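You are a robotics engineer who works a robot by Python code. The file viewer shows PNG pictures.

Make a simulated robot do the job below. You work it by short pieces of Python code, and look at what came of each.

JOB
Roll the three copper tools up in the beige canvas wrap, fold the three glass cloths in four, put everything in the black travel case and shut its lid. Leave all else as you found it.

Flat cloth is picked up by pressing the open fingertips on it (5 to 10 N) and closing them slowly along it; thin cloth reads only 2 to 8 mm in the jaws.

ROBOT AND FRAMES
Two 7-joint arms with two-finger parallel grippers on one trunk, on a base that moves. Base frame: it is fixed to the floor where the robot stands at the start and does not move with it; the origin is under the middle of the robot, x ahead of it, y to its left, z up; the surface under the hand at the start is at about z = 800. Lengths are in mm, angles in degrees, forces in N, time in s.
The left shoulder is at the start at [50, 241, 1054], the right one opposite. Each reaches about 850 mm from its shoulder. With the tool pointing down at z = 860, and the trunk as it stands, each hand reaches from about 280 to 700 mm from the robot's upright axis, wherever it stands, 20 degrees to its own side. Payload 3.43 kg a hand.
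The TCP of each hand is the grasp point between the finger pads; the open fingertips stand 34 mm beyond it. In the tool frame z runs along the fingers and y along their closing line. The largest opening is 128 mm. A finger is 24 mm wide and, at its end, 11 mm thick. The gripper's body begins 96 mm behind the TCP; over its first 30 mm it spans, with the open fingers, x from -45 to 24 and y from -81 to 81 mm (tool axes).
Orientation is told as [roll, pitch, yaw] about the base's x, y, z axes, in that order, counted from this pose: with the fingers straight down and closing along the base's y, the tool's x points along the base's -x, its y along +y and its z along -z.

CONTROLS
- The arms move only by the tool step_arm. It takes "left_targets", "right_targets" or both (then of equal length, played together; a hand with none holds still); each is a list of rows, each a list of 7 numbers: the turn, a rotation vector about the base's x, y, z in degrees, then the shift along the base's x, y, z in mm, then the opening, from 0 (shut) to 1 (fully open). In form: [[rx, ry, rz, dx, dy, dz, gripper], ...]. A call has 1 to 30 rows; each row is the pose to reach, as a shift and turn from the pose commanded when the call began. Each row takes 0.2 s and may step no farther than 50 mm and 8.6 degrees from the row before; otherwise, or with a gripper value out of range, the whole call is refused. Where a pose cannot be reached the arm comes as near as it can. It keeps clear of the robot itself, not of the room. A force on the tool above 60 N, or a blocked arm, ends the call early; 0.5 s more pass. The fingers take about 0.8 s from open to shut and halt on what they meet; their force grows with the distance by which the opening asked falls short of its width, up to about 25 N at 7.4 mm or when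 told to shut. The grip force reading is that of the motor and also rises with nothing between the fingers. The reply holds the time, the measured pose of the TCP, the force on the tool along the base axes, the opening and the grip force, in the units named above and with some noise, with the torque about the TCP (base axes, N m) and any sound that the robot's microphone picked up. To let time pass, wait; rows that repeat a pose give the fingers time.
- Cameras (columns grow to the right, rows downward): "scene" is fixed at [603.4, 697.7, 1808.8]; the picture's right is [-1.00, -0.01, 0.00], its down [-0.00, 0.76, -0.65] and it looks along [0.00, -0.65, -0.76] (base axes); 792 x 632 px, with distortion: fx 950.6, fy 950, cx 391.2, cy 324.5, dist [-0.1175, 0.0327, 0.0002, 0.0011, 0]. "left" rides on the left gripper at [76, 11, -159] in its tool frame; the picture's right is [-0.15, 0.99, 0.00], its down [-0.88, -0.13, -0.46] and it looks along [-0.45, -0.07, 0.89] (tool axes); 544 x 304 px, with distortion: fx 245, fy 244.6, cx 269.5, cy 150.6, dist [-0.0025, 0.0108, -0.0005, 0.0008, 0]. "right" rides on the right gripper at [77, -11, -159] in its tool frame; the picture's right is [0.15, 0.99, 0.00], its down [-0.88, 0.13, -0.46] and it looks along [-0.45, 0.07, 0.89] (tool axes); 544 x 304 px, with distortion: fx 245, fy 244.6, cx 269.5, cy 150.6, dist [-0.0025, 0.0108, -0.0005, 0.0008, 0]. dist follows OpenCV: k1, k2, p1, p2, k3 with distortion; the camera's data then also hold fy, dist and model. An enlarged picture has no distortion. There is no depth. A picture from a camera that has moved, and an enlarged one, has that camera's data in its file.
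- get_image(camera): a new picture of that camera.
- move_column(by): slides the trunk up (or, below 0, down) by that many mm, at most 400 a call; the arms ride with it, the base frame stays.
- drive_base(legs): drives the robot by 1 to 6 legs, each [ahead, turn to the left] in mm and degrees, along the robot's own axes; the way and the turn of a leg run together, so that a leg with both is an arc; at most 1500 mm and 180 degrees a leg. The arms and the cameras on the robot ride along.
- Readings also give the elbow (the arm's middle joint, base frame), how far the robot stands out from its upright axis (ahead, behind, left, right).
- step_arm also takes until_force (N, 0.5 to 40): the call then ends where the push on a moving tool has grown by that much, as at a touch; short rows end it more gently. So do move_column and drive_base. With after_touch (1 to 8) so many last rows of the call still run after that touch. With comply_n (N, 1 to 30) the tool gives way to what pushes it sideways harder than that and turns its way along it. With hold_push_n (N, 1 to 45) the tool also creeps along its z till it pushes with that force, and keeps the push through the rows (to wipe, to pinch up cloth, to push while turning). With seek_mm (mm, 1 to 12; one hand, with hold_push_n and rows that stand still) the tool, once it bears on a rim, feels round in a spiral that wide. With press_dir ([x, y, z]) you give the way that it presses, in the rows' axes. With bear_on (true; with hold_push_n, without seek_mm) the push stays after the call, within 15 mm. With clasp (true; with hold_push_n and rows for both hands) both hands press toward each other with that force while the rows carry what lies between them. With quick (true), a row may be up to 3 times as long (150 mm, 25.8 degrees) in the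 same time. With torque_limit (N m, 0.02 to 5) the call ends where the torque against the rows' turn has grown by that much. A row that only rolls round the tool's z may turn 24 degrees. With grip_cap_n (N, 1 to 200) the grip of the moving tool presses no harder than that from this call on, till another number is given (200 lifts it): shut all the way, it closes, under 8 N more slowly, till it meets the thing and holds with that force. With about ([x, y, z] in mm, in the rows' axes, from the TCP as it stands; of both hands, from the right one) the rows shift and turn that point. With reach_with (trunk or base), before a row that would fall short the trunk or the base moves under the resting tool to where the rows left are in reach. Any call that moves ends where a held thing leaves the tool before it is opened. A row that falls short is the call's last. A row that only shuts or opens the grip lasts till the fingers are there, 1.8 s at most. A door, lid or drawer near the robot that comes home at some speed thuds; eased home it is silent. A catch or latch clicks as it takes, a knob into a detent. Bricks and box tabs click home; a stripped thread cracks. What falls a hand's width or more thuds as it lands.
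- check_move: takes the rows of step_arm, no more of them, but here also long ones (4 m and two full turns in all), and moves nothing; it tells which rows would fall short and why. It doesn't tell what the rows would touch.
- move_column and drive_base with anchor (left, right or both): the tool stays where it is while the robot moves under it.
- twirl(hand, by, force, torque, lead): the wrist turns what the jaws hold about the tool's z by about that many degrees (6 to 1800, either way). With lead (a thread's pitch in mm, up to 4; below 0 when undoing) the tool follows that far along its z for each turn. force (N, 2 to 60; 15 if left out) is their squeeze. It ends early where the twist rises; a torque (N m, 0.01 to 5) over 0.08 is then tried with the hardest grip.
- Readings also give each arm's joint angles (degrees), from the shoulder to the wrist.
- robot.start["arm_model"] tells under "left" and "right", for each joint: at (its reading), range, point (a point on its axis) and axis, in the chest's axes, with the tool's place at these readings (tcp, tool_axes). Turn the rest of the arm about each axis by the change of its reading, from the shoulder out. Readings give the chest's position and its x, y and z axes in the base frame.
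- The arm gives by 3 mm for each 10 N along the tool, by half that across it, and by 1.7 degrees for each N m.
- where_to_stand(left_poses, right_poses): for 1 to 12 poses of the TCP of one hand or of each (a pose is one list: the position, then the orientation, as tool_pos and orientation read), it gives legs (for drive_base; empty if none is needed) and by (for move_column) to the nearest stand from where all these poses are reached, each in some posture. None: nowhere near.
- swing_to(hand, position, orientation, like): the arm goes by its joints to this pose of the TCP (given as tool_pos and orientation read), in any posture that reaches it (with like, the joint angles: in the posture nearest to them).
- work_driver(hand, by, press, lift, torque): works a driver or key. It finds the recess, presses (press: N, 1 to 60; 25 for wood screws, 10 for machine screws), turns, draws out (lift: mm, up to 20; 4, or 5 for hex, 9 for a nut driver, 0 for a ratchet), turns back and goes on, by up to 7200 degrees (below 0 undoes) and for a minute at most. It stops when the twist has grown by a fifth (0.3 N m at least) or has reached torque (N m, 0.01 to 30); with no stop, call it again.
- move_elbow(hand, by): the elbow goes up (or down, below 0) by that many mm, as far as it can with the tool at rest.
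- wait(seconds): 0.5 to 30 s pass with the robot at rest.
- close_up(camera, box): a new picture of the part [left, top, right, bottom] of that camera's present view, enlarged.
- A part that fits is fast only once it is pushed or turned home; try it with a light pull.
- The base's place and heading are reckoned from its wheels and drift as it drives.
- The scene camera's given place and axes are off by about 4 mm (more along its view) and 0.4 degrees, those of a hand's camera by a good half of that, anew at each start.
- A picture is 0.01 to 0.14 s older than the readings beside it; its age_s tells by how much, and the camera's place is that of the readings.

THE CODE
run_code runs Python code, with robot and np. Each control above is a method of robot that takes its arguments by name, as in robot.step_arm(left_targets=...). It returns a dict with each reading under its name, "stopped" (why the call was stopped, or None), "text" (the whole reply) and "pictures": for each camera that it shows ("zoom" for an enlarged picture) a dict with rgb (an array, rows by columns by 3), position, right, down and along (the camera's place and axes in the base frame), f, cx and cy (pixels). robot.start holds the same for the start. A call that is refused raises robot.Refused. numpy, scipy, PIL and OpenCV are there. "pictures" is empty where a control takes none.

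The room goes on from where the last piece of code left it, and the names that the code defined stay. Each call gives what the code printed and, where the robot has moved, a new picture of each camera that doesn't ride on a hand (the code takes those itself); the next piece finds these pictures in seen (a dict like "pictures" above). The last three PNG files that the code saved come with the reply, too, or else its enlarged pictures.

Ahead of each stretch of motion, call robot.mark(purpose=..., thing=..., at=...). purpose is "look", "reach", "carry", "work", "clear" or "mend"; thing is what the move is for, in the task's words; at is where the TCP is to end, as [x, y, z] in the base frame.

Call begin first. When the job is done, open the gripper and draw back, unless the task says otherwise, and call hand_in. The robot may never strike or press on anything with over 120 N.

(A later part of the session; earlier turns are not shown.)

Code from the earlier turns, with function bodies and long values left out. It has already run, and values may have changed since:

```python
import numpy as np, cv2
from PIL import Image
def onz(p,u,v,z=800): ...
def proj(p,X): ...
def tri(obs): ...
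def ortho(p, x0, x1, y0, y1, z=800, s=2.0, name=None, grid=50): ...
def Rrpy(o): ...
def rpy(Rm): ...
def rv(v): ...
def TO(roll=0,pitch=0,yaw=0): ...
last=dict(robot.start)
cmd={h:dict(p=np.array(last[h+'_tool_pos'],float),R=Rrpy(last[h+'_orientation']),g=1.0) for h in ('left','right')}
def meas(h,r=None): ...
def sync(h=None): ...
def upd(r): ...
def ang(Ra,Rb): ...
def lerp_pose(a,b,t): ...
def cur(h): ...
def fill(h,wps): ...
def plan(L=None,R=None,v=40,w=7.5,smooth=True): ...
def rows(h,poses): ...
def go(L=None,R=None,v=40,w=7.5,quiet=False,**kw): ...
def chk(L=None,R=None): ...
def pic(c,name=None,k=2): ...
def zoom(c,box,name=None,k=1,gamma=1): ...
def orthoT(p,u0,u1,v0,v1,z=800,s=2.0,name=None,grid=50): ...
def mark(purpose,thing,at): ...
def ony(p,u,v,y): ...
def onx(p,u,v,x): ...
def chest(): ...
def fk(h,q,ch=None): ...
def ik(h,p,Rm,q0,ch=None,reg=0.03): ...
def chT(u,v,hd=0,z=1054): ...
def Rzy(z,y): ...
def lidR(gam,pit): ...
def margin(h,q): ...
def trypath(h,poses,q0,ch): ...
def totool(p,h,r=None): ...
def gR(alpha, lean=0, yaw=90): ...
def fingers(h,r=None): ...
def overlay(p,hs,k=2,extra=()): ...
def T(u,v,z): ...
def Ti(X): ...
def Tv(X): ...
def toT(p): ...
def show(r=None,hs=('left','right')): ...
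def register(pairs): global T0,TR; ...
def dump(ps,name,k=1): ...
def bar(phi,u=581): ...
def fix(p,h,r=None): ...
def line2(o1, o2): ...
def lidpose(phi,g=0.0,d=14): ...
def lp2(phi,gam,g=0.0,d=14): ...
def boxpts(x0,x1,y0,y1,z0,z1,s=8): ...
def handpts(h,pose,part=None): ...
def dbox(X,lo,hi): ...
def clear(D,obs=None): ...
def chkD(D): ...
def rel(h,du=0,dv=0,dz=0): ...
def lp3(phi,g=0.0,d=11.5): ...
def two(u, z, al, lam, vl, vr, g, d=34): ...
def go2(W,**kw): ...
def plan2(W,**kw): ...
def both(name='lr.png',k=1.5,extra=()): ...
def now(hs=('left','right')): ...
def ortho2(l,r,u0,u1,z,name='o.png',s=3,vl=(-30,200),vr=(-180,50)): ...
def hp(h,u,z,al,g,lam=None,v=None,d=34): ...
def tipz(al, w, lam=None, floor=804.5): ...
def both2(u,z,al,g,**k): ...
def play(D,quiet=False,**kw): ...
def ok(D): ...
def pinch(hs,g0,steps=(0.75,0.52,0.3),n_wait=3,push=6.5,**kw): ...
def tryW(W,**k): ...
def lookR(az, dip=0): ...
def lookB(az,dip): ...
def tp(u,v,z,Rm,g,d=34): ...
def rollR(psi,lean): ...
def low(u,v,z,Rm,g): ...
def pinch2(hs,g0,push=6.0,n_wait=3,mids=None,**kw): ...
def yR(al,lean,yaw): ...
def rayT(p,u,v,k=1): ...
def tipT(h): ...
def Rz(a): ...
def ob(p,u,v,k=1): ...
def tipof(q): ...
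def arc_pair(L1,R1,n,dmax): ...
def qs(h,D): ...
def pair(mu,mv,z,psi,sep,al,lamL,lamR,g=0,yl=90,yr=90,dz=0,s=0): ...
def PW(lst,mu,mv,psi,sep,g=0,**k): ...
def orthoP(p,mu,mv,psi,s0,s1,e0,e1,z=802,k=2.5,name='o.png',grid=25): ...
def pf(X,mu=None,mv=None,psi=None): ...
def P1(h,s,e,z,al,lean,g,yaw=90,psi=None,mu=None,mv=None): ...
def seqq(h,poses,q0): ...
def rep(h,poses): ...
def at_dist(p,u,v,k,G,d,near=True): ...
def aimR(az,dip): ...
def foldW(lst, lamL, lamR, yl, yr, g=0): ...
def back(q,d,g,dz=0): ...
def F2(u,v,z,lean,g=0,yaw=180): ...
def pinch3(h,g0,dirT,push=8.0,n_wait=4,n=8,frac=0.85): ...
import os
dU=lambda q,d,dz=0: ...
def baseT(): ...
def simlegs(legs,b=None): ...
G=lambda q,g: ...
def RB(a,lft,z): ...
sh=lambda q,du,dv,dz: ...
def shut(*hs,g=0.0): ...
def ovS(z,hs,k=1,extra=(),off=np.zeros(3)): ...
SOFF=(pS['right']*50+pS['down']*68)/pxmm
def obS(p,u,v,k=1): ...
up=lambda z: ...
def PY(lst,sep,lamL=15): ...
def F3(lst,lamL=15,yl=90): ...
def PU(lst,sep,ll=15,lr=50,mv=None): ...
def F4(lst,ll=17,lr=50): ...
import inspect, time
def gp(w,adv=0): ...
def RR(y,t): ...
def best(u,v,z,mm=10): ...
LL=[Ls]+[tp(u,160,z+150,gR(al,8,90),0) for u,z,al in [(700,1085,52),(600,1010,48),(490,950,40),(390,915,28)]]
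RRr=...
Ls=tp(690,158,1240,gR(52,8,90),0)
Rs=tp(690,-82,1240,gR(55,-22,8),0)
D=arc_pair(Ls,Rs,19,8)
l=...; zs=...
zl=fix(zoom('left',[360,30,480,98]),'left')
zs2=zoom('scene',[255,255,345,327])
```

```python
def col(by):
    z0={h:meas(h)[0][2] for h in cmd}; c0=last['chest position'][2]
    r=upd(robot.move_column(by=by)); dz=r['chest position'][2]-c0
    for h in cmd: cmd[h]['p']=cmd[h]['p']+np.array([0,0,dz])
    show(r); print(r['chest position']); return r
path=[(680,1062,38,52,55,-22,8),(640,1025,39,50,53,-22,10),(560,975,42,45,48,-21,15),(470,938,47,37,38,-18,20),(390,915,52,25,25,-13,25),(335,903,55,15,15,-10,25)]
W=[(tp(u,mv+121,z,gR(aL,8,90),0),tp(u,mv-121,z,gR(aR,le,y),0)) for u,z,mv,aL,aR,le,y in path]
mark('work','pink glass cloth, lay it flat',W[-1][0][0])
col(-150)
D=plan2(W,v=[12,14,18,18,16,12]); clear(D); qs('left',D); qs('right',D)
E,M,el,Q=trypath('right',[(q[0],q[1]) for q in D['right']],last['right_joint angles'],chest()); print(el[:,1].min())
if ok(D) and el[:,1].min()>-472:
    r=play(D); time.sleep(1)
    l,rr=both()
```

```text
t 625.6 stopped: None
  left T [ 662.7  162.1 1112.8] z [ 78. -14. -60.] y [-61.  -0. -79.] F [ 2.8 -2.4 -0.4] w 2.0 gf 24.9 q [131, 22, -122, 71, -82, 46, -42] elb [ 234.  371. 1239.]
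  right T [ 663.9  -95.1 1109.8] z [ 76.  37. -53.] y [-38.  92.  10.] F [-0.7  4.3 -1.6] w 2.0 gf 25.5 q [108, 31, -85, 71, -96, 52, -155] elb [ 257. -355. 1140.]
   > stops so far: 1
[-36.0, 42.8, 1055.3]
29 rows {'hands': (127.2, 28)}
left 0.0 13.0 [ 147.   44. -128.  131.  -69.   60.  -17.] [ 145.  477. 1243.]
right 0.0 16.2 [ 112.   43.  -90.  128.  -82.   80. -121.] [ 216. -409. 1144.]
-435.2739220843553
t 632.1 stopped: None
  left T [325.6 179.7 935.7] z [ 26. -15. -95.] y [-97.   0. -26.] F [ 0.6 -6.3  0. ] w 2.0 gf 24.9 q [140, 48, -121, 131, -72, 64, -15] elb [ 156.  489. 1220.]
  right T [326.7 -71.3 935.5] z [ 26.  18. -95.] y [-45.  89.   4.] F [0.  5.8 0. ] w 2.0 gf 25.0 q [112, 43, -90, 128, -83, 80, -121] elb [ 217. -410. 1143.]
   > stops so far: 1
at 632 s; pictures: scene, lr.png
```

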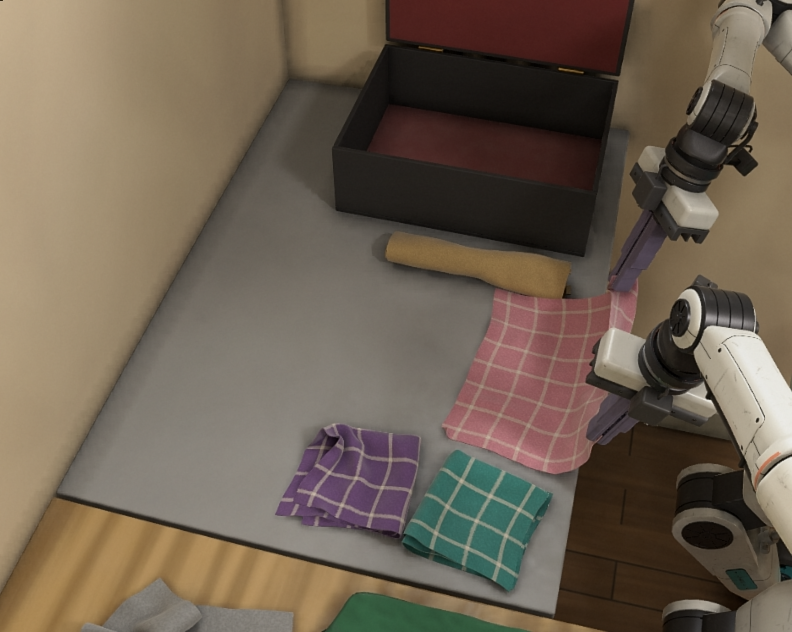

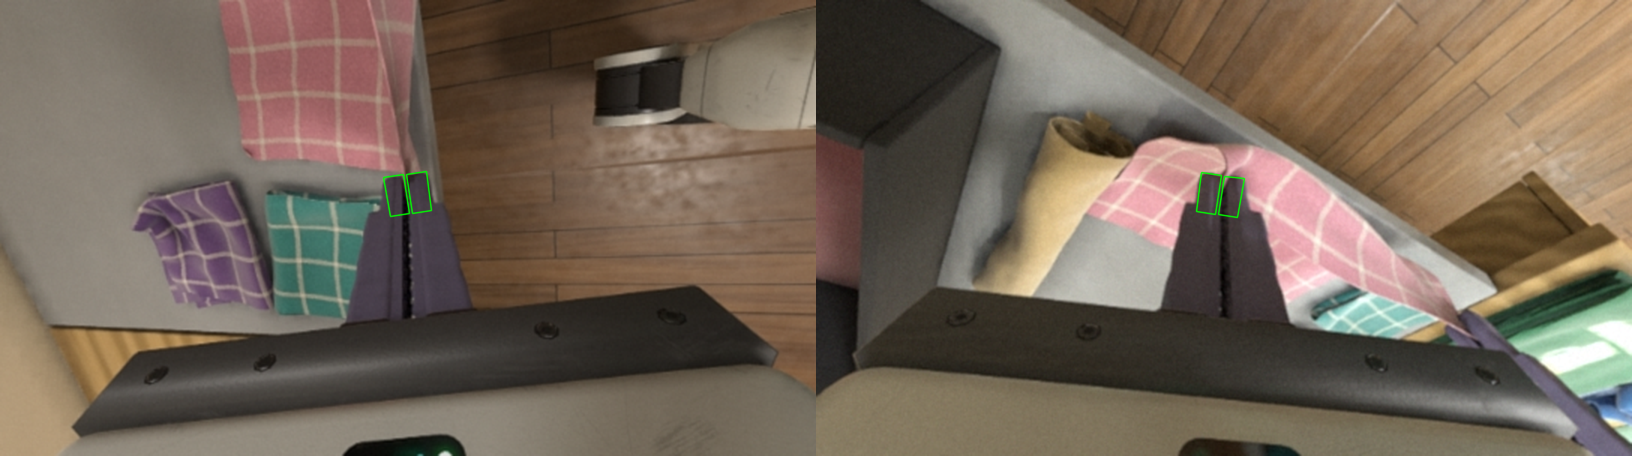

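```python
zs=zoom('scene',[400,260,660,490])
a=orthoT(zs,300,580,-150,230,z=802,s=2.6,grid=50)
zl=fix(zoom('left',[120,0,330,118]),'left')
b=orthoT(zl,300,580,-150,230,z=802,s=2.6,grid=50)
dump([np.array(a),np.array(b)],'o.png')
```

```text
at 632 s; pictures: o.png
```

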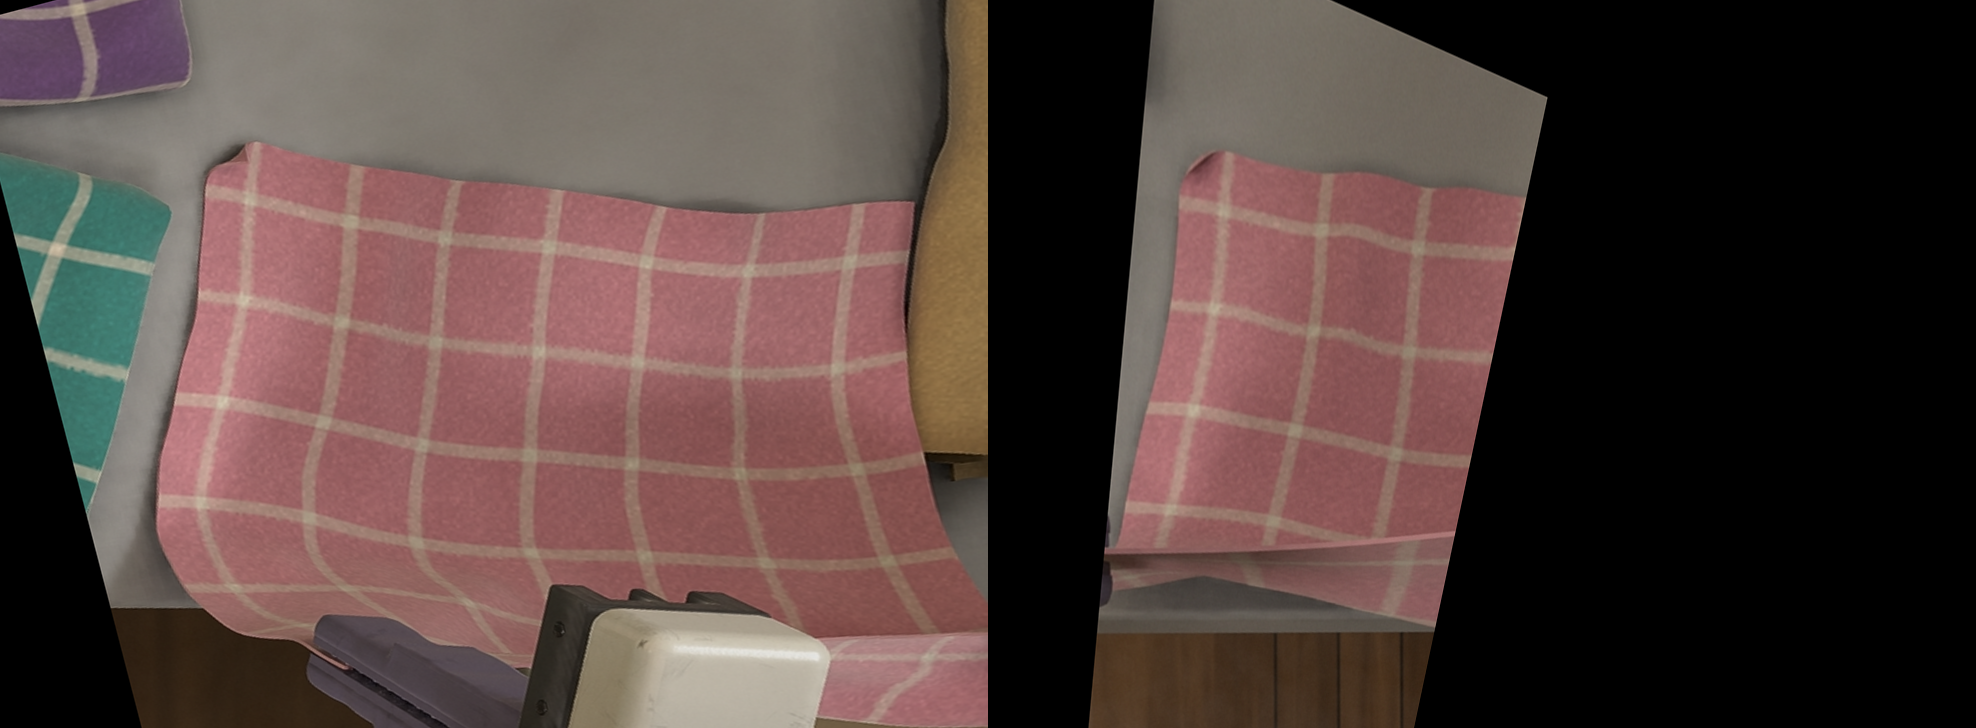

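```python
Q5=Rz(-5)
W=[(tp(400,168,910,Q5@gR(5,6,90),0),tp(383,-70,907,Q5@gR(8,-10,18),0)),
   (tp(452,158,892,Q5@gR(-6,5,90),0),tp(431,-78,890,Q5@gR(2,-7,10),0)),
   (tp(492,149,852,Q5@gR(-13,5,90),0),tp(472,-84,852,Q5@gR(-3,-4,3),0)),
   (tp(509,145,819,Q5@gR(-16,5,90),0),tp(490,-87,819,Q5@gR(-5,-2,0),0))]
D=plan2(W,v=[16,16,13,9]); clear(D); qs('left',D); qs('right',D)
mark('work','pink glass cloth, first fold',W[-1][0][0])
if ok(D):
    r=play(D); time.sleep(1)
    l,rr=both(); zs=zoom('scene',[400,260,660,490],'z.png',1.4)
```

```text
19 rows {'hands': (86.9, 18), 'lf-table': (15.0, 18), 'rf-table': (17.6, 18)}
left 0.0 17.8 [ 101.    5. -119.   36.  -51.   96.  -67.] [ 310.  281. 1103.]
right 0.0 19.3 [  99.   20.  -99.   68.  -75.   89. -129.] [ 290. -300. 1098.]
t 637.0 stopped: None
  left T [519.1 147.9 852.8] z [-28.  -7. -96.] y [-96.   8.  27.] F [-1.  -1.6 -0.6] w 2.0 gf 25.3 q [101, 6, -118, 36, -51, 96, -67] elb [ 310.  285. 1103.]
  right T [493.2 -89.  853. ] z [  -9.    4. -100.] y [  9. 100.   3.] F [ 0.5  1.6 -0.1] w 2.0 gf 25.4 q [99, 20, -99, 67, -75, 89, -129] elb [ 290. -300. 1097.]
   > stops so far: 1
at 637 s; pictures: scene, lr.png, z.png
```

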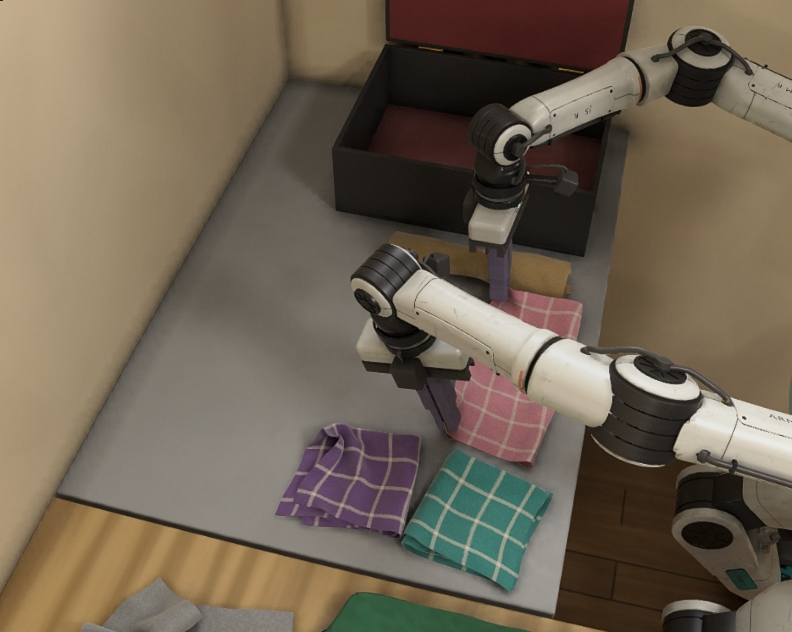

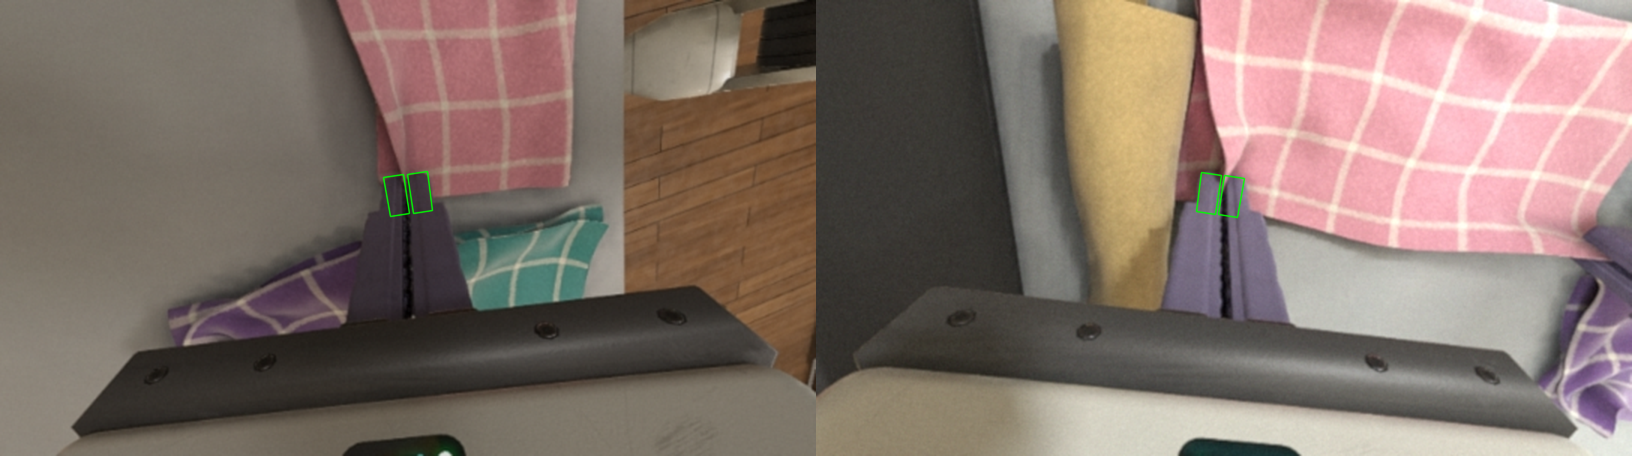

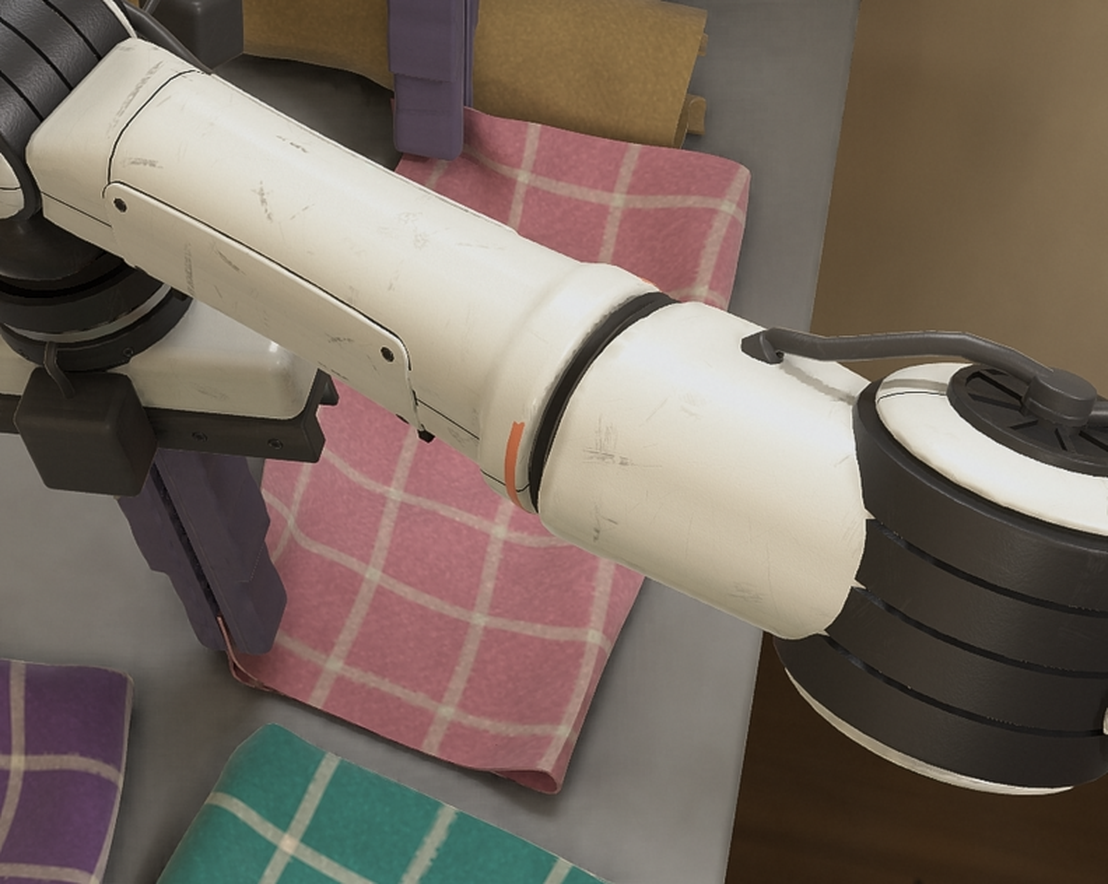

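```python
La=cur('left'); Ra=cur('right')
mark('clear','pink glass cloth',back(La,70,0.16)[0])
D=plan(L=[G(La,0.16),G(La,0.16),back(La,25,0.16),back(La,70,0.2)],R=[G(Ra,0.11),G(Ra,0.11),back(Ra,25,0.11),sh(back(Ra,70,0.19),0,6,0)],v=[10,10,13,25])
if ok(D): r=play(D)
import linecache
ks=sorted([k for k in linecache.cache if k.startswith('code')],key=lambda k:int(k[4:]))
idx=[k for k in ks if 'pinch2(' in ''.join(linecache.cache[k][2])]
print(idx[-4:],ks[-1])
i0=ks.index([k for k in idx if int(k[4:])<255][-1])
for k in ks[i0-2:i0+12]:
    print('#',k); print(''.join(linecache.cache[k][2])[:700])
```

```text
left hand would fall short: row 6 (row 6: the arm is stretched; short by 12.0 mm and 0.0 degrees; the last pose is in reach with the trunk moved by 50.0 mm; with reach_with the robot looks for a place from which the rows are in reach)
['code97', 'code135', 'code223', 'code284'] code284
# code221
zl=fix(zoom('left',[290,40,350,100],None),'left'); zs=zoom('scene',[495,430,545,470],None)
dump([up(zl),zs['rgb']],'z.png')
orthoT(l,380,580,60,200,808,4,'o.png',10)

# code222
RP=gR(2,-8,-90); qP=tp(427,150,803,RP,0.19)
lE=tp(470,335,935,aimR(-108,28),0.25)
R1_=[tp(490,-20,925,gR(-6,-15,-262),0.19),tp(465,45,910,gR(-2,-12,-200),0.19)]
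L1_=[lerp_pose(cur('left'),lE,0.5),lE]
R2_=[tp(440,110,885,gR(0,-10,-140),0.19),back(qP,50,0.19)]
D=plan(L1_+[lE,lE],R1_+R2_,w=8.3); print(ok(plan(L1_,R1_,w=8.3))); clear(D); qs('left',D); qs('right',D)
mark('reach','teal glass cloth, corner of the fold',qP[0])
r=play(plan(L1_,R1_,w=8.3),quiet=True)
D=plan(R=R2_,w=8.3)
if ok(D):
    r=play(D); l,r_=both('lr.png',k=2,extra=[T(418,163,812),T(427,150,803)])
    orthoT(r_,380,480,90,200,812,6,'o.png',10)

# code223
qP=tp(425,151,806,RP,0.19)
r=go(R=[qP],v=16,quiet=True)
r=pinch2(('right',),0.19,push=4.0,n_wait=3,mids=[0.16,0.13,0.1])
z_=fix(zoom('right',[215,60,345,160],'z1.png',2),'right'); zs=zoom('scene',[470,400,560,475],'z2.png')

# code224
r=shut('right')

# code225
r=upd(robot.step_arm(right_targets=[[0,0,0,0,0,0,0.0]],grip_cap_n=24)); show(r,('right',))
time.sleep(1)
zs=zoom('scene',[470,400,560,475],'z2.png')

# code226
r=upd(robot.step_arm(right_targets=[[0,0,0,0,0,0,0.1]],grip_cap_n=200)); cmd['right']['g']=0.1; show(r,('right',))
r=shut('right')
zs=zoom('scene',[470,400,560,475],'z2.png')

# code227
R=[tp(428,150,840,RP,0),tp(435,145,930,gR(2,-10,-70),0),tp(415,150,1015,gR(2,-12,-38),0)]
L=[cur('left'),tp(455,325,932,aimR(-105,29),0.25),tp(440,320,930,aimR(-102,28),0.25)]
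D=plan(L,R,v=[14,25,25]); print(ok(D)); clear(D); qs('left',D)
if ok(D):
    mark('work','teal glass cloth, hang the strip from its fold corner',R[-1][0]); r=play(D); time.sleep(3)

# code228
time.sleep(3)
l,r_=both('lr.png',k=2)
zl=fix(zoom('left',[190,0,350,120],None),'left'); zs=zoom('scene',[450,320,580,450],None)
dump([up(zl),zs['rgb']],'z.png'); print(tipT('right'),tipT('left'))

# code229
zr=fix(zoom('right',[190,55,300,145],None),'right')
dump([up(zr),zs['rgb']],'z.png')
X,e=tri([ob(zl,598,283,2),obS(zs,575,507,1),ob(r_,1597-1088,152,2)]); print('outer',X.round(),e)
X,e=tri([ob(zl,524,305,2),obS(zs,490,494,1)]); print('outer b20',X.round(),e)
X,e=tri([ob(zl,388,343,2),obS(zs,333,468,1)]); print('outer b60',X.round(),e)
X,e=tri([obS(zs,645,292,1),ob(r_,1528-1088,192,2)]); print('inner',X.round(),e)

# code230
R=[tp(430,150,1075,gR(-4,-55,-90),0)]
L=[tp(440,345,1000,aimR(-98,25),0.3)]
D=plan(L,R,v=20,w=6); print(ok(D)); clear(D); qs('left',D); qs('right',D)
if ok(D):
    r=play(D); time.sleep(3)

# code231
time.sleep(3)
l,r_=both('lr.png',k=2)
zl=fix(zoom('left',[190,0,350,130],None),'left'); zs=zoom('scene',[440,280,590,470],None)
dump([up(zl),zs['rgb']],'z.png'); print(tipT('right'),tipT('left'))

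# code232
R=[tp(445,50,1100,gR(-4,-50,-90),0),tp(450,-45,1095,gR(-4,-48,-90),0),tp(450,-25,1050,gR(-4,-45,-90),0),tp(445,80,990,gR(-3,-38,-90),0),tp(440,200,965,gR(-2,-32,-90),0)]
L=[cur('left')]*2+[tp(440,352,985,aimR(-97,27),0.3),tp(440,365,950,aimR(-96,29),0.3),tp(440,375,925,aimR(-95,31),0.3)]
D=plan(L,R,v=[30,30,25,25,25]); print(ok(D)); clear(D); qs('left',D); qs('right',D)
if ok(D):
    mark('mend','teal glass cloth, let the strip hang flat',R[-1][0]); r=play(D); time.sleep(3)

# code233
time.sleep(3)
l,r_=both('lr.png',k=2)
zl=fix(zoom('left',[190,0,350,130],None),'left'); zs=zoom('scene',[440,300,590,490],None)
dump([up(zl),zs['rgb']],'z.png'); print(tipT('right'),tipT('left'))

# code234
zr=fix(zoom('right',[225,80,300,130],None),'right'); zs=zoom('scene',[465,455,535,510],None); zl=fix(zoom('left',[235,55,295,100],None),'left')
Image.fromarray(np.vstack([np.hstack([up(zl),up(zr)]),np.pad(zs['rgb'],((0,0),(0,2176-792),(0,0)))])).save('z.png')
at 637 s; pictures: scene
```

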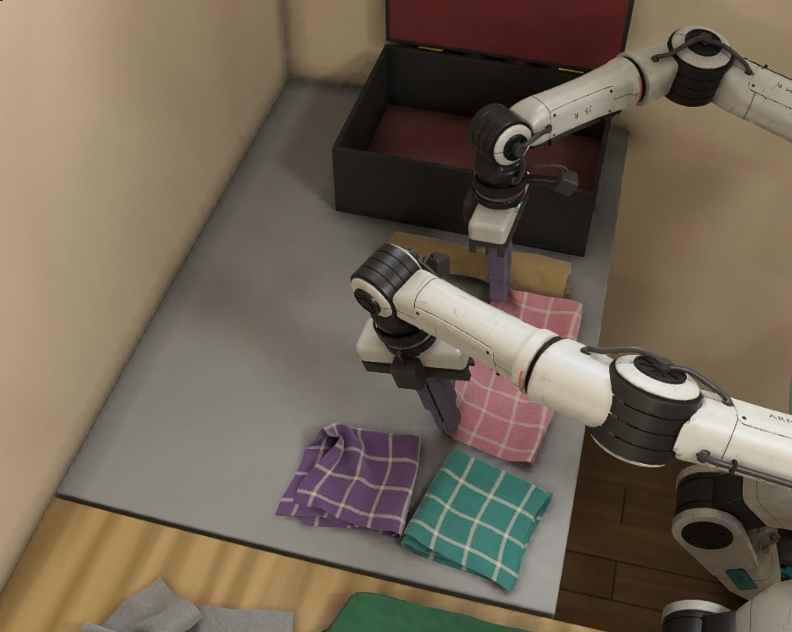

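```python
D=plan(L=[G(La,0.16),G(La,0.16),back(La,22,0.16),tp(512,165,885,Q5@gR(-3,15,90),0.25)],R=[G(Ra,0.11),G(Ra,0.11),back(Ra,25,0.11),tp(488,-70,885,gR(-3,-5,-10),0.19)],v=[10,10,12,25])
if ok(D):
    r=play(D); time.sleep(1); l,rr=both()
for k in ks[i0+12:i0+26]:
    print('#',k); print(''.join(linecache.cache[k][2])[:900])
```

```text
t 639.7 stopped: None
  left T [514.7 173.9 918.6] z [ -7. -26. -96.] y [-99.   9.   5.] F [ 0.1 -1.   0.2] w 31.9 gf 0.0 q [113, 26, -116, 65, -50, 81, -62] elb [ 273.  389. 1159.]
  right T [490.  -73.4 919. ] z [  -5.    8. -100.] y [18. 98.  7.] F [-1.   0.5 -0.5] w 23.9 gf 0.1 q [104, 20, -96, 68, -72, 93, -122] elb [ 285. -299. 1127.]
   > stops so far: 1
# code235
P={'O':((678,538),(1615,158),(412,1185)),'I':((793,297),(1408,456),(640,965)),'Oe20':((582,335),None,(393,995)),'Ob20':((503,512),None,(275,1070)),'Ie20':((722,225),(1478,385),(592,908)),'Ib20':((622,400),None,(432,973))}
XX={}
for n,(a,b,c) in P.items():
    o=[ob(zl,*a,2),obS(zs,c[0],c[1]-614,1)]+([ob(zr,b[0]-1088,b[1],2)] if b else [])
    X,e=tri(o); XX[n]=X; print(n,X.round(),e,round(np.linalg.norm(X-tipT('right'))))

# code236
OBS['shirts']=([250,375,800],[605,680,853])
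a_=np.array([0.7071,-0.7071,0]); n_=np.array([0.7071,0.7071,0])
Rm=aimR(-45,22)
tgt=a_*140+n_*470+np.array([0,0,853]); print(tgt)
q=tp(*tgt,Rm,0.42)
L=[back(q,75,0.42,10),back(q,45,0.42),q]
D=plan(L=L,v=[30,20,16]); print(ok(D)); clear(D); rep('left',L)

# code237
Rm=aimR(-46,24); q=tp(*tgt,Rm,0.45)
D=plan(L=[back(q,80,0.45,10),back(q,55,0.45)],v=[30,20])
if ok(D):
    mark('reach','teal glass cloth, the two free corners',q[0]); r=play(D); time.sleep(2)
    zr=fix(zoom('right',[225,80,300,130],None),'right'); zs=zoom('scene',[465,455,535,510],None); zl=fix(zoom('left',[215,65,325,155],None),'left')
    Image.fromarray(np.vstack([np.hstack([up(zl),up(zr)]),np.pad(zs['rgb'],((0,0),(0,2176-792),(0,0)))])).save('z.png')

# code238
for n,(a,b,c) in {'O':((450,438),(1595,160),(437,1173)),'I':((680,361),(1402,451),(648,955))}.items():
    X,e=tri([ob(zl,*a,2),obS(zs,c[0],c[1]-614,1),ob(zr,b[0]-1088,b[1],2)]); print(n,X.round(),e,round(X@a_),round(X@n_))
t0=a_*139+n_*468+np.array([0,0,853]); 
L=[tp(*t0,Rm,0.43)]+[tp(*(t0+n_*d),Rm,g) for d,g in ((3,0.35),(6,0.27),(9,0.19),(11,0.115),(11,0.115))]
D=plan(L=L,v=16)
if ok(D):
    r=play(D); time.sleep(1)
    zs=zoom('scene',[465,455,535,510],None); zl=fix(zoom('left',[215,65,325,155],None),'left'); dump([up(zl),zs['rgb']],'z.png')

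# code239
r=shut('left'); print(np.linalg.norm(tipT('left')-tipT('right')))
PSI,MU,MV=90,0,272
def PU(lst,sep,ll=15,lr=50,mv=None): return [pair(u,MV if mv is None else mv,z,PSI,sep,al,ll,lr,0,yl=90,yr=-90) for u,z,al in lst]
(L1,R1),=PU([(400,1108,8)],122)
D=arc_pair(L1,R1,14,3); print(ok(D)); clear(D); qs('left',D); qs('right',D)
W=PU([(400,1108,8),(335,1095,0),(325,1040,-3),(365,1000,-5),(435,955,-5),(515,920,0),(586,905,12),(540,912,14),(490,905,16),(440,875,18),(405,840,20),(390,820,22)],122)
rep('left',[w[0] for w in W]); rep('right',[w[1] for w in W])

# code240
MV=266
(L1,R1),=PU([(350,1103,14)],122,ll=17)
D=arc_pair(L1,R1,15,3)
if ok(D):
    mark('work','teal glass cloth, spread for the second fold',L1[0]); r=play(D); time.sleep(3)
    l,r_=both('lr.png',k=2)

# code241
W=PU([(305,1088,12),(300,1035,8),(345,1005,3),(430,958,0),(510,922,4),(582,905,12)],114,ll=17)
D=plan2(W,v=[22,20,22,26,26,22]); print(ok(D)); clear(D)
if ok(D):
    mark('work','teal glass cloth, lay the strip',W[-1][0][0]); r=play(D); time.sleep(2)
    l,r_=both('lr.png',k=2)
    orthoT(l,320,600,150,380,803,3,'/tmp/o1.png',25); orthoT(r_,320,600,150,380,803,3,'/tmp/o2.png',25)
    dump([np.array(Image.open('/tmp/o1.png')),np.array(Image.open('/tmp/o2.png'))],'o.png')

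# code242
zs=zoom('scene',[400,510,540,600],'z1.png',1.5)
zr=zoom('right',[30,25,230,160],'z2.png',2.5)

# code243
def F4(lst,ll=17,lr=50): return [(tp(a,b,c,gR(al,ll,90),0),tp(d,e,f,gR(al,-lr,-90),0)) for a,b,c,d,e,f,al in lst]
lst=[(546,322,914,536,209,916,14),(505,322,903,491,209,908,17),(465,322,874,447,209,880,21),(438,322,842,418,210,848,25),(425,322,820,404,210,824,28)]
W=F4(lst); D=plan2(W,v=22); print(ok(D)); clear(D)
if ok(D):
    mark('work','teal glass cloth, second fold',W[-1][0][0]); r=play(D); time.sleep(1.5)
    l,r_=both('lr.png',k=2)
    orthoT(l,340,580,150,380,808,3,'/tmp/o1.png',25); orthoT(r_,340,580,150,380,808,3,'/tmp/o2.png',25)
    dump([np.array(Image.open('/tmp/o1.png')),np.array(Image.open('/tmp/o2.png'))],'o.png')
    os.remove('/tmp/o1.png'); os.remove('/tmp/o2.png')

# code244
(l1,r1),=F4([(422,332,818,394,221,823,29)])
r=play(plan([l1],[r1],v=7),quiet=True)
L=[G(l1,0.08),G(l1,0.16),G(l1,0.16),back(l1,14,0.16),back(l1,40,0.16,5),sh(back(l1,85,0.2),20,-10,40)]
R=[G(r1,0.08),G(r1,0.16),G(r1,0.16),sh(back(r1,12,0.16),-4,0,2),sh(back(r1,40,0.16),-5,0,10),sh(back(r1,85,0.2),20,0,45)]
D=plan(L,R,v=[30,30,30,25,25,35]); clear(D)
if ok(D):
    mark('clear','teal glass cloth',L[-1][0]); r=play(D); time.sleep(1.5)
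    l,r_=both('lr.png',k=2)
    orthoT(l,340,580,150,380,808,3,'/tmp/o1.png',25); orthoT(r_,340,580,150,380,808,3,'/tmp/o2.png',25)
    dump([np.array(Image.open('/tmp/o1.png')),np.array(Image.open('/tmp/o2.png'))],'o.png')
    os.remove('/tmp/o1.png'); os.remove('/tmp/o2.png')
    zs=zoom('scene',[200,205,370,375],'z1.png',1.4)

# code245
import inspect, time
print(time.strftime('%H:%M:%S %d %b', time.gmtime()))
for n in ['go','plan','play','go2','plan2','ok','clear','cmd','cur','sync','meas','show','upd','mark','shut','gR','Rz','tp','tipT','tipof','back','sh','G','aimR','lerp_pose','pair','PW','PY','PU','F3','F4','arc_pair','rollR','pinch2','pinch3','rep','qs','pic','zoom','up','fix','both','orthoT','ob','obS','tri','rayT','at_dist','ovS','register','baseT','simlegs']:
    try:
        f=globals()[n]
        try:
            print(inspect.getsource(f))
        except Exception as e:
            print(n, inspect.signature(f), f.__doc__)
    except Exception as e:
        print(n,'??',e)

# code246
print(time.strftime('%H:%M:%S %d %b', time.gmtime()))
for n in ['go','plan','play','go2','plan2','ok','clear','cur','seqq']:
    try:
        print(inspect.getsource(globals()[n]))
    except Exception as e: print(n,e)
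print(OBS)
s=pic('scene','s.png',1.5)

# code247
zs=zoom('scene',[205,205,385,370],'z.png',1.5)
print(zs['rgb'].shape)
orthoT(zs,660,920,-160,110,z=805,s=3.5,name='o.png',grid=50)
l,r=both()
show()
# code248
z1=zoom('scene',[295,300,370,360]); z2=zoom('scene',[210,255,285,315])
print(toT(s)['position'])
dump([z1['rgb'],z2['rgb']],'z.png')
at 640 s; pictures: scene, lr.png
```

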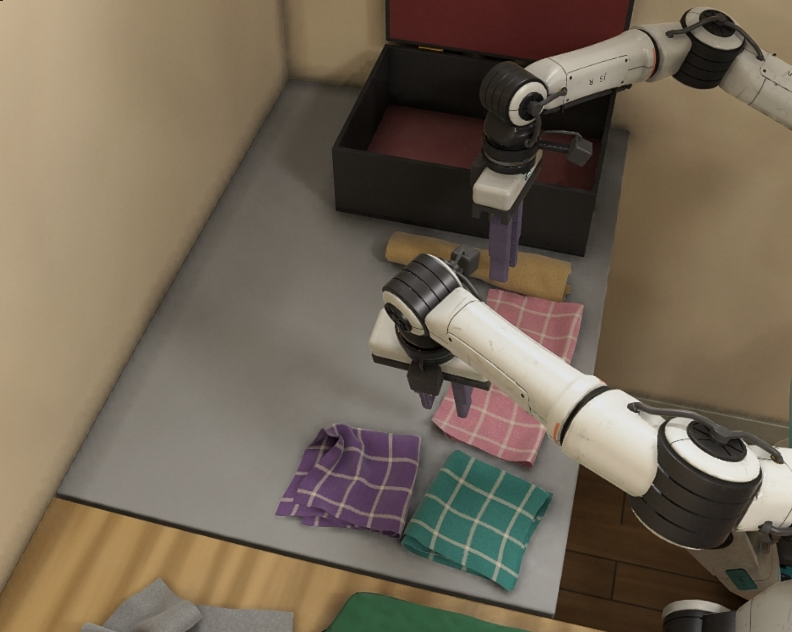

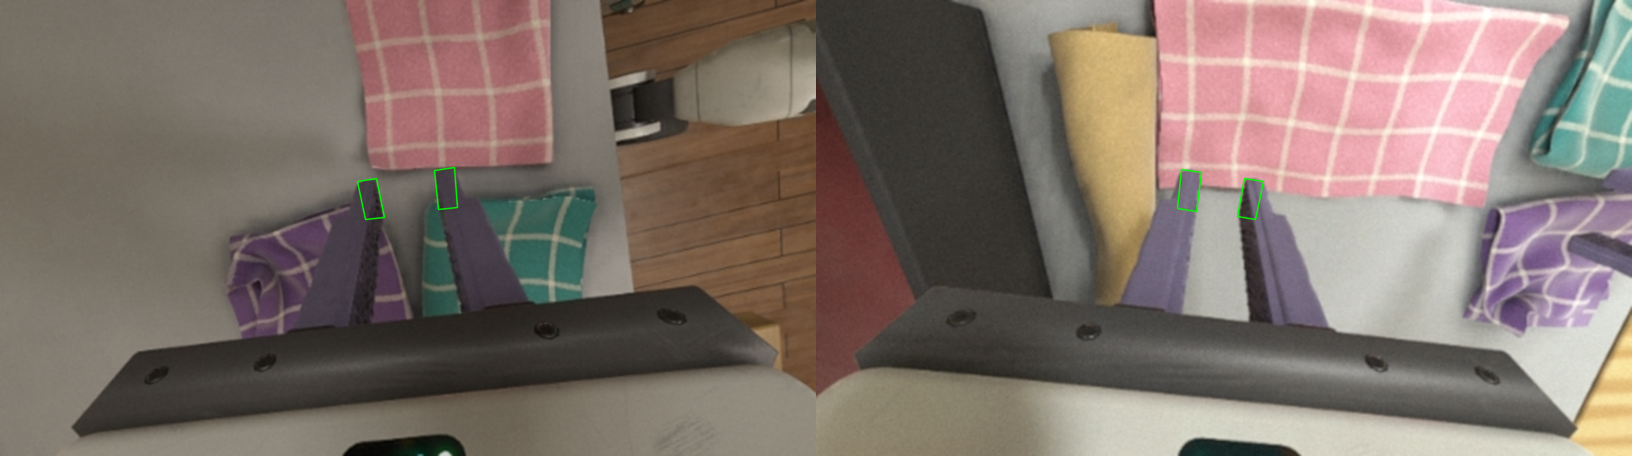

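```python
zs=zoom('scene',[425,395,555,480],'z.png',1.5)
zl=fix(zoom('left',[220,30,400,131]),'left'); zr=fix(zoom('right',[380,0,544,150]),'right')
orthoT(zl,370,560,70,200,806,4,'/tmp/o1.png',20); orthoT(zr,370,560,70,200,806,4,'/tmp/o2.png',20); orthoT(zs,370,560,70,200,806,4,'/tmp/o3.png',20)
dump([np.array(Image.open(f'/tmp/o{i}.png')) for i in (1,2,3)],'o.png')
for i in (1,2,3): os.remove(f'/tmp/o{i}.png')
```

```text
at 640 s; pictures: z.png, o.png
```

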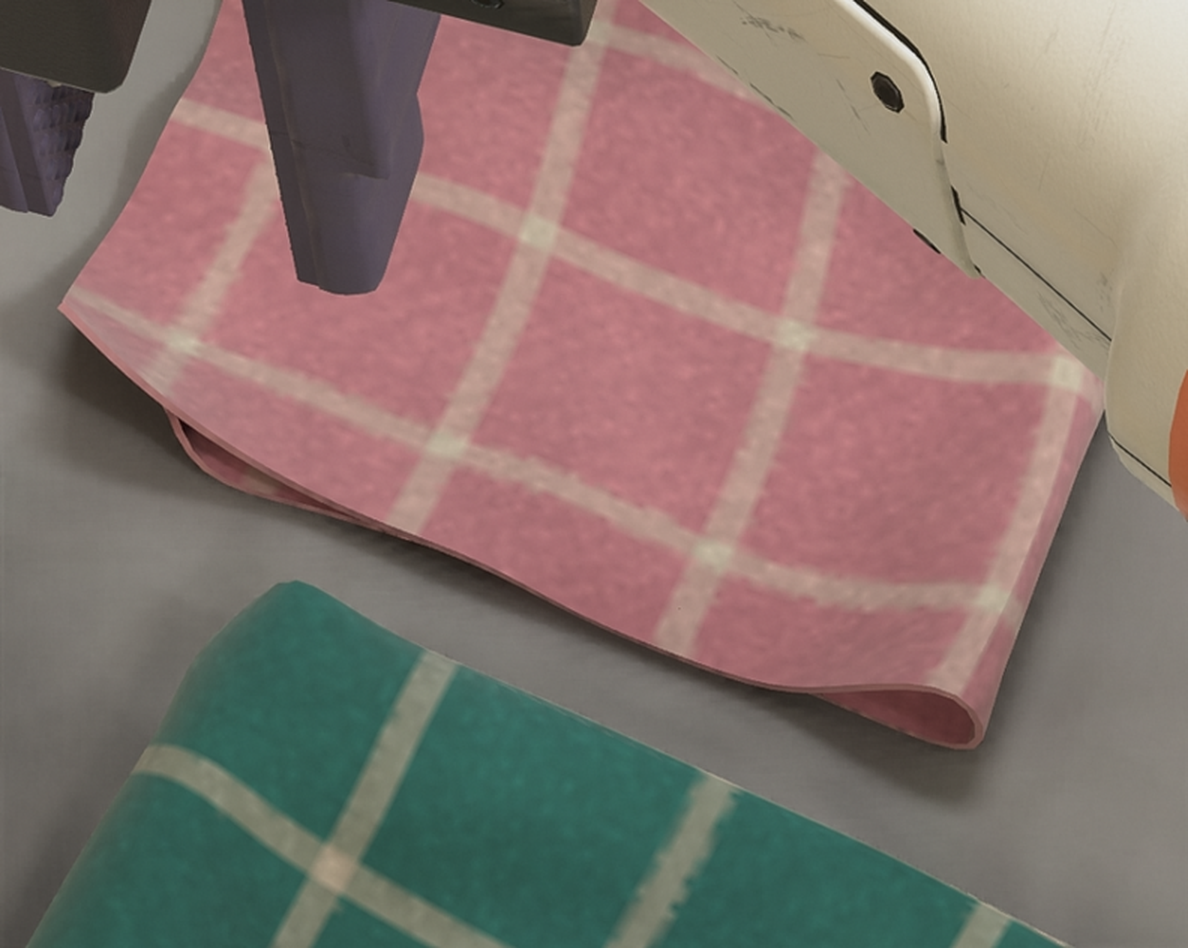

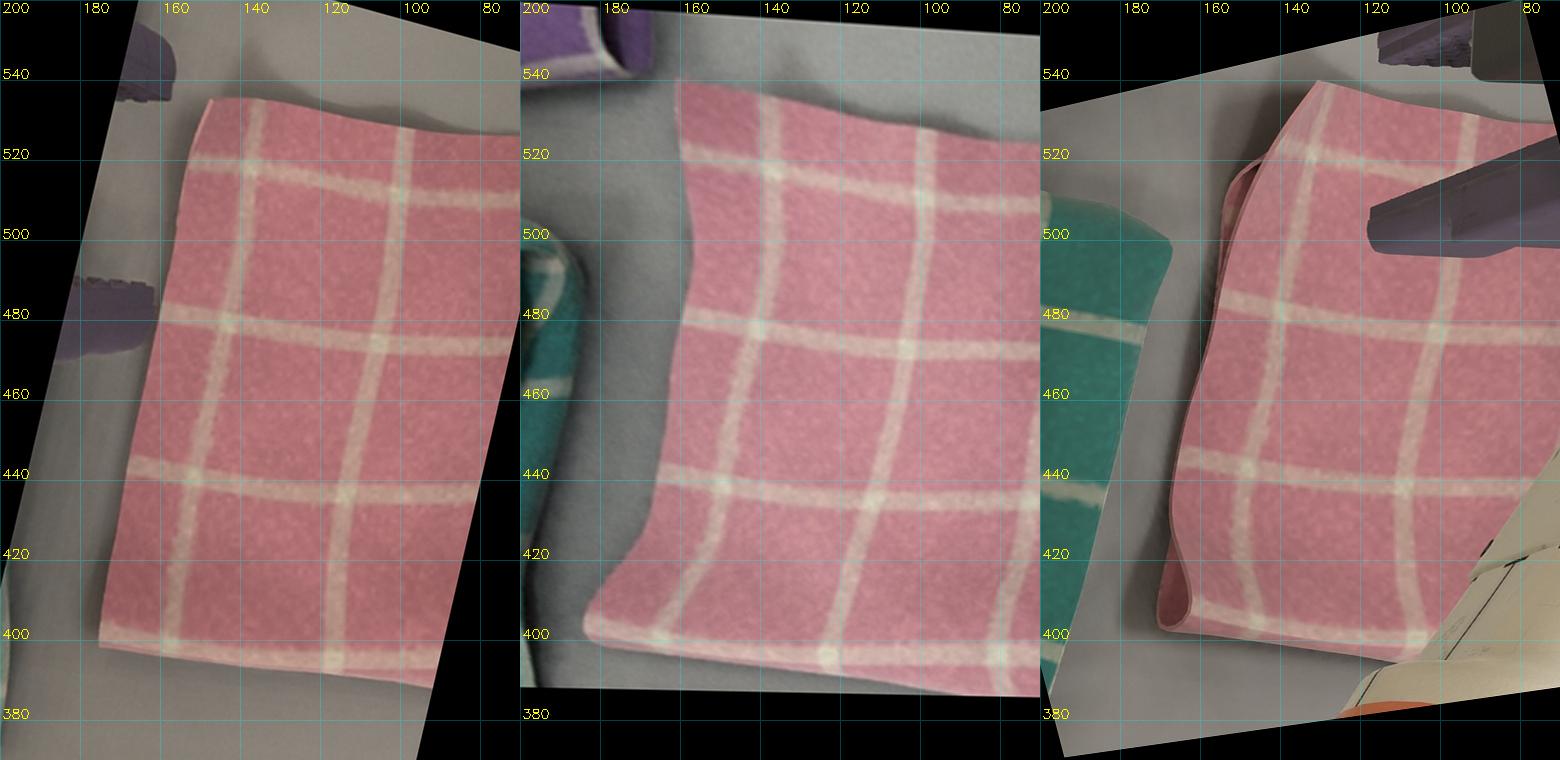

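```python
RP=Rz(-6)@gR(2,-8,-90); qP=tp(407,160,806,RP,0.19)
lE=tp(365,285,925,aimR(-52,26),0.43)
L=[tp(470,270,915,lerp_pose(cur('left'),lE,0.4)[1],0.3),tp(400,292,925,lerp_pose(cur('left'),lE,0.8)[1],0.4),lE]
R=[tp(460,10,890,gR(0,-8,-40),0.19),tp(425,100,880,gR(1,-9,-75),0.19),back(qP,45,0.19)]
D=plan(L,R,v=32,w=7.5); clear(D); qs('left',D); qs('right',D)
mark('reach','pink glass cloth, corner of the fold',qP[0])
if ok(D):
    r=play(D); rr=fix(pic('right'),'right')
    zr=fix(zoom('right',[190,50,370,151]),'right'); orthoT(zr,370,470,110,210,810,6,'o.png',10)
```

```text
12 rows {'hands': (100.8, 11), 'rf-table': (48.1, 11)}
left 0.0 13.8 [ 120.  110. -116.  130.  -57.   45.  -44.] [ -66.  572. 1002.]
right 0.0 17.5 [ 109.   -6. -103.   72.  -68.   74.  -11.] [ 289. -163. 1150.]
t 642.7 stopped: None
  left T [346.5 309.5 941.1] z [ 55. -71. -43.] y [-79. -61.  -0.] F [ 0.5 -2.7 -0.3] w 55.9 gf 0.0 q [121, 111, -117, 130, -57, 45, -44] elb [ -66.  571. 1000.]
  right T [403.5 148.8 883.9] z [  4.  14. -99.] y [ 99. -10.   3.] F [ 0.8  1.6 -0.9] w 23.9 gf 0.0 q [109, -6, -103, 72, -68, 74, -11] elb [ 289. -163. 1150.]
   > stops so far: 1
at 643 s; pictures: scene, o.png
```

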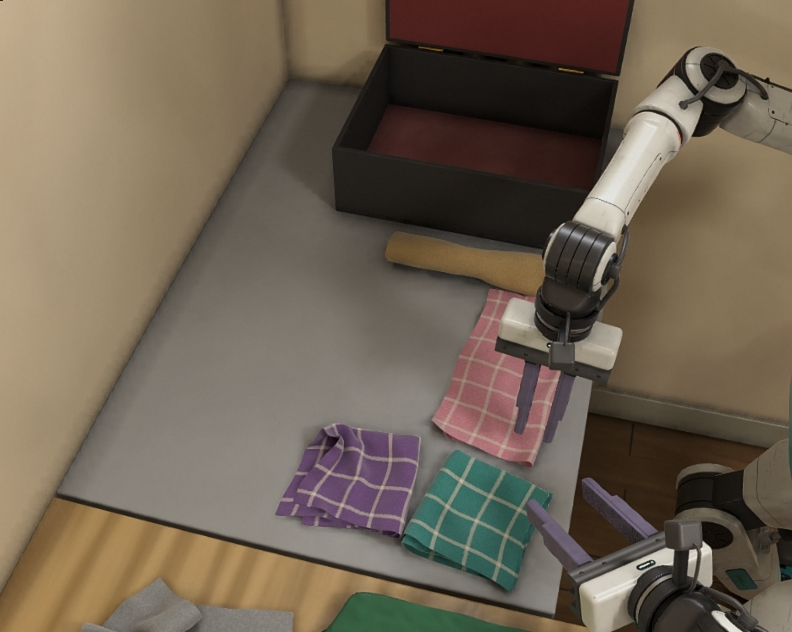

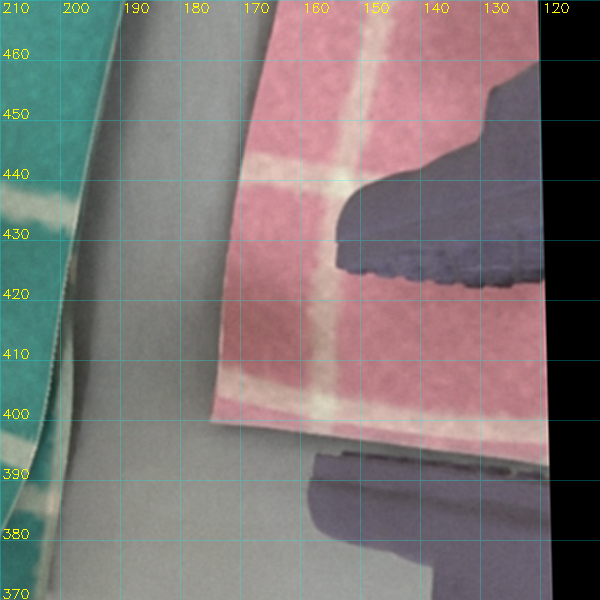

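```python
r=go(R=[qP],v=16,quiet=True)
gs=[0.19]*3+[0.16,0.13,0.105,0.105]
r=upd(robot.step_arm(right_targets=[[0,0,0,0,0,0,g] for g in gs],hold_push_n=4.0,press_dir=[0,0,-1])); show(r,('right',))
sync('right'); cmd['right']['p']=cmd['right']['p']+np.array([0,0,-2.5]); cmd['right']['g']=0.105
r=shut('right')
zr=fix(zoom('right',[200,60,360,150]),'right'); zs=zoom('scene',[480,410,570,482]); dump([up(zr),zs['rgb']],'z.png')
```

```text
t 645.7 stopped: None
  right T [405.7 154.9 837.2] z [  5.  13. -99.] y [ 99. -10.   4.] F [-1.   2.   3.3] w 12.5 gf 2.0 q [106, -7, -107, 72, -70, 69, -10] elb [ 293. -154. 1130.]
   > stops so far: 1
t 646.9 stopped: None
  right T [405.4 154.9 837.1] z [  5.  14. -99.] y [ 99. -10.   3.] F [-0.7  1.8  6.2] w 2.7 gf 25.0 q [105, -7, -107, 72, -70, 69, -10] elb [ 293. -155. 1129.]
   > stops so far: 1
at 647 s; pictures: scene, z.png
```

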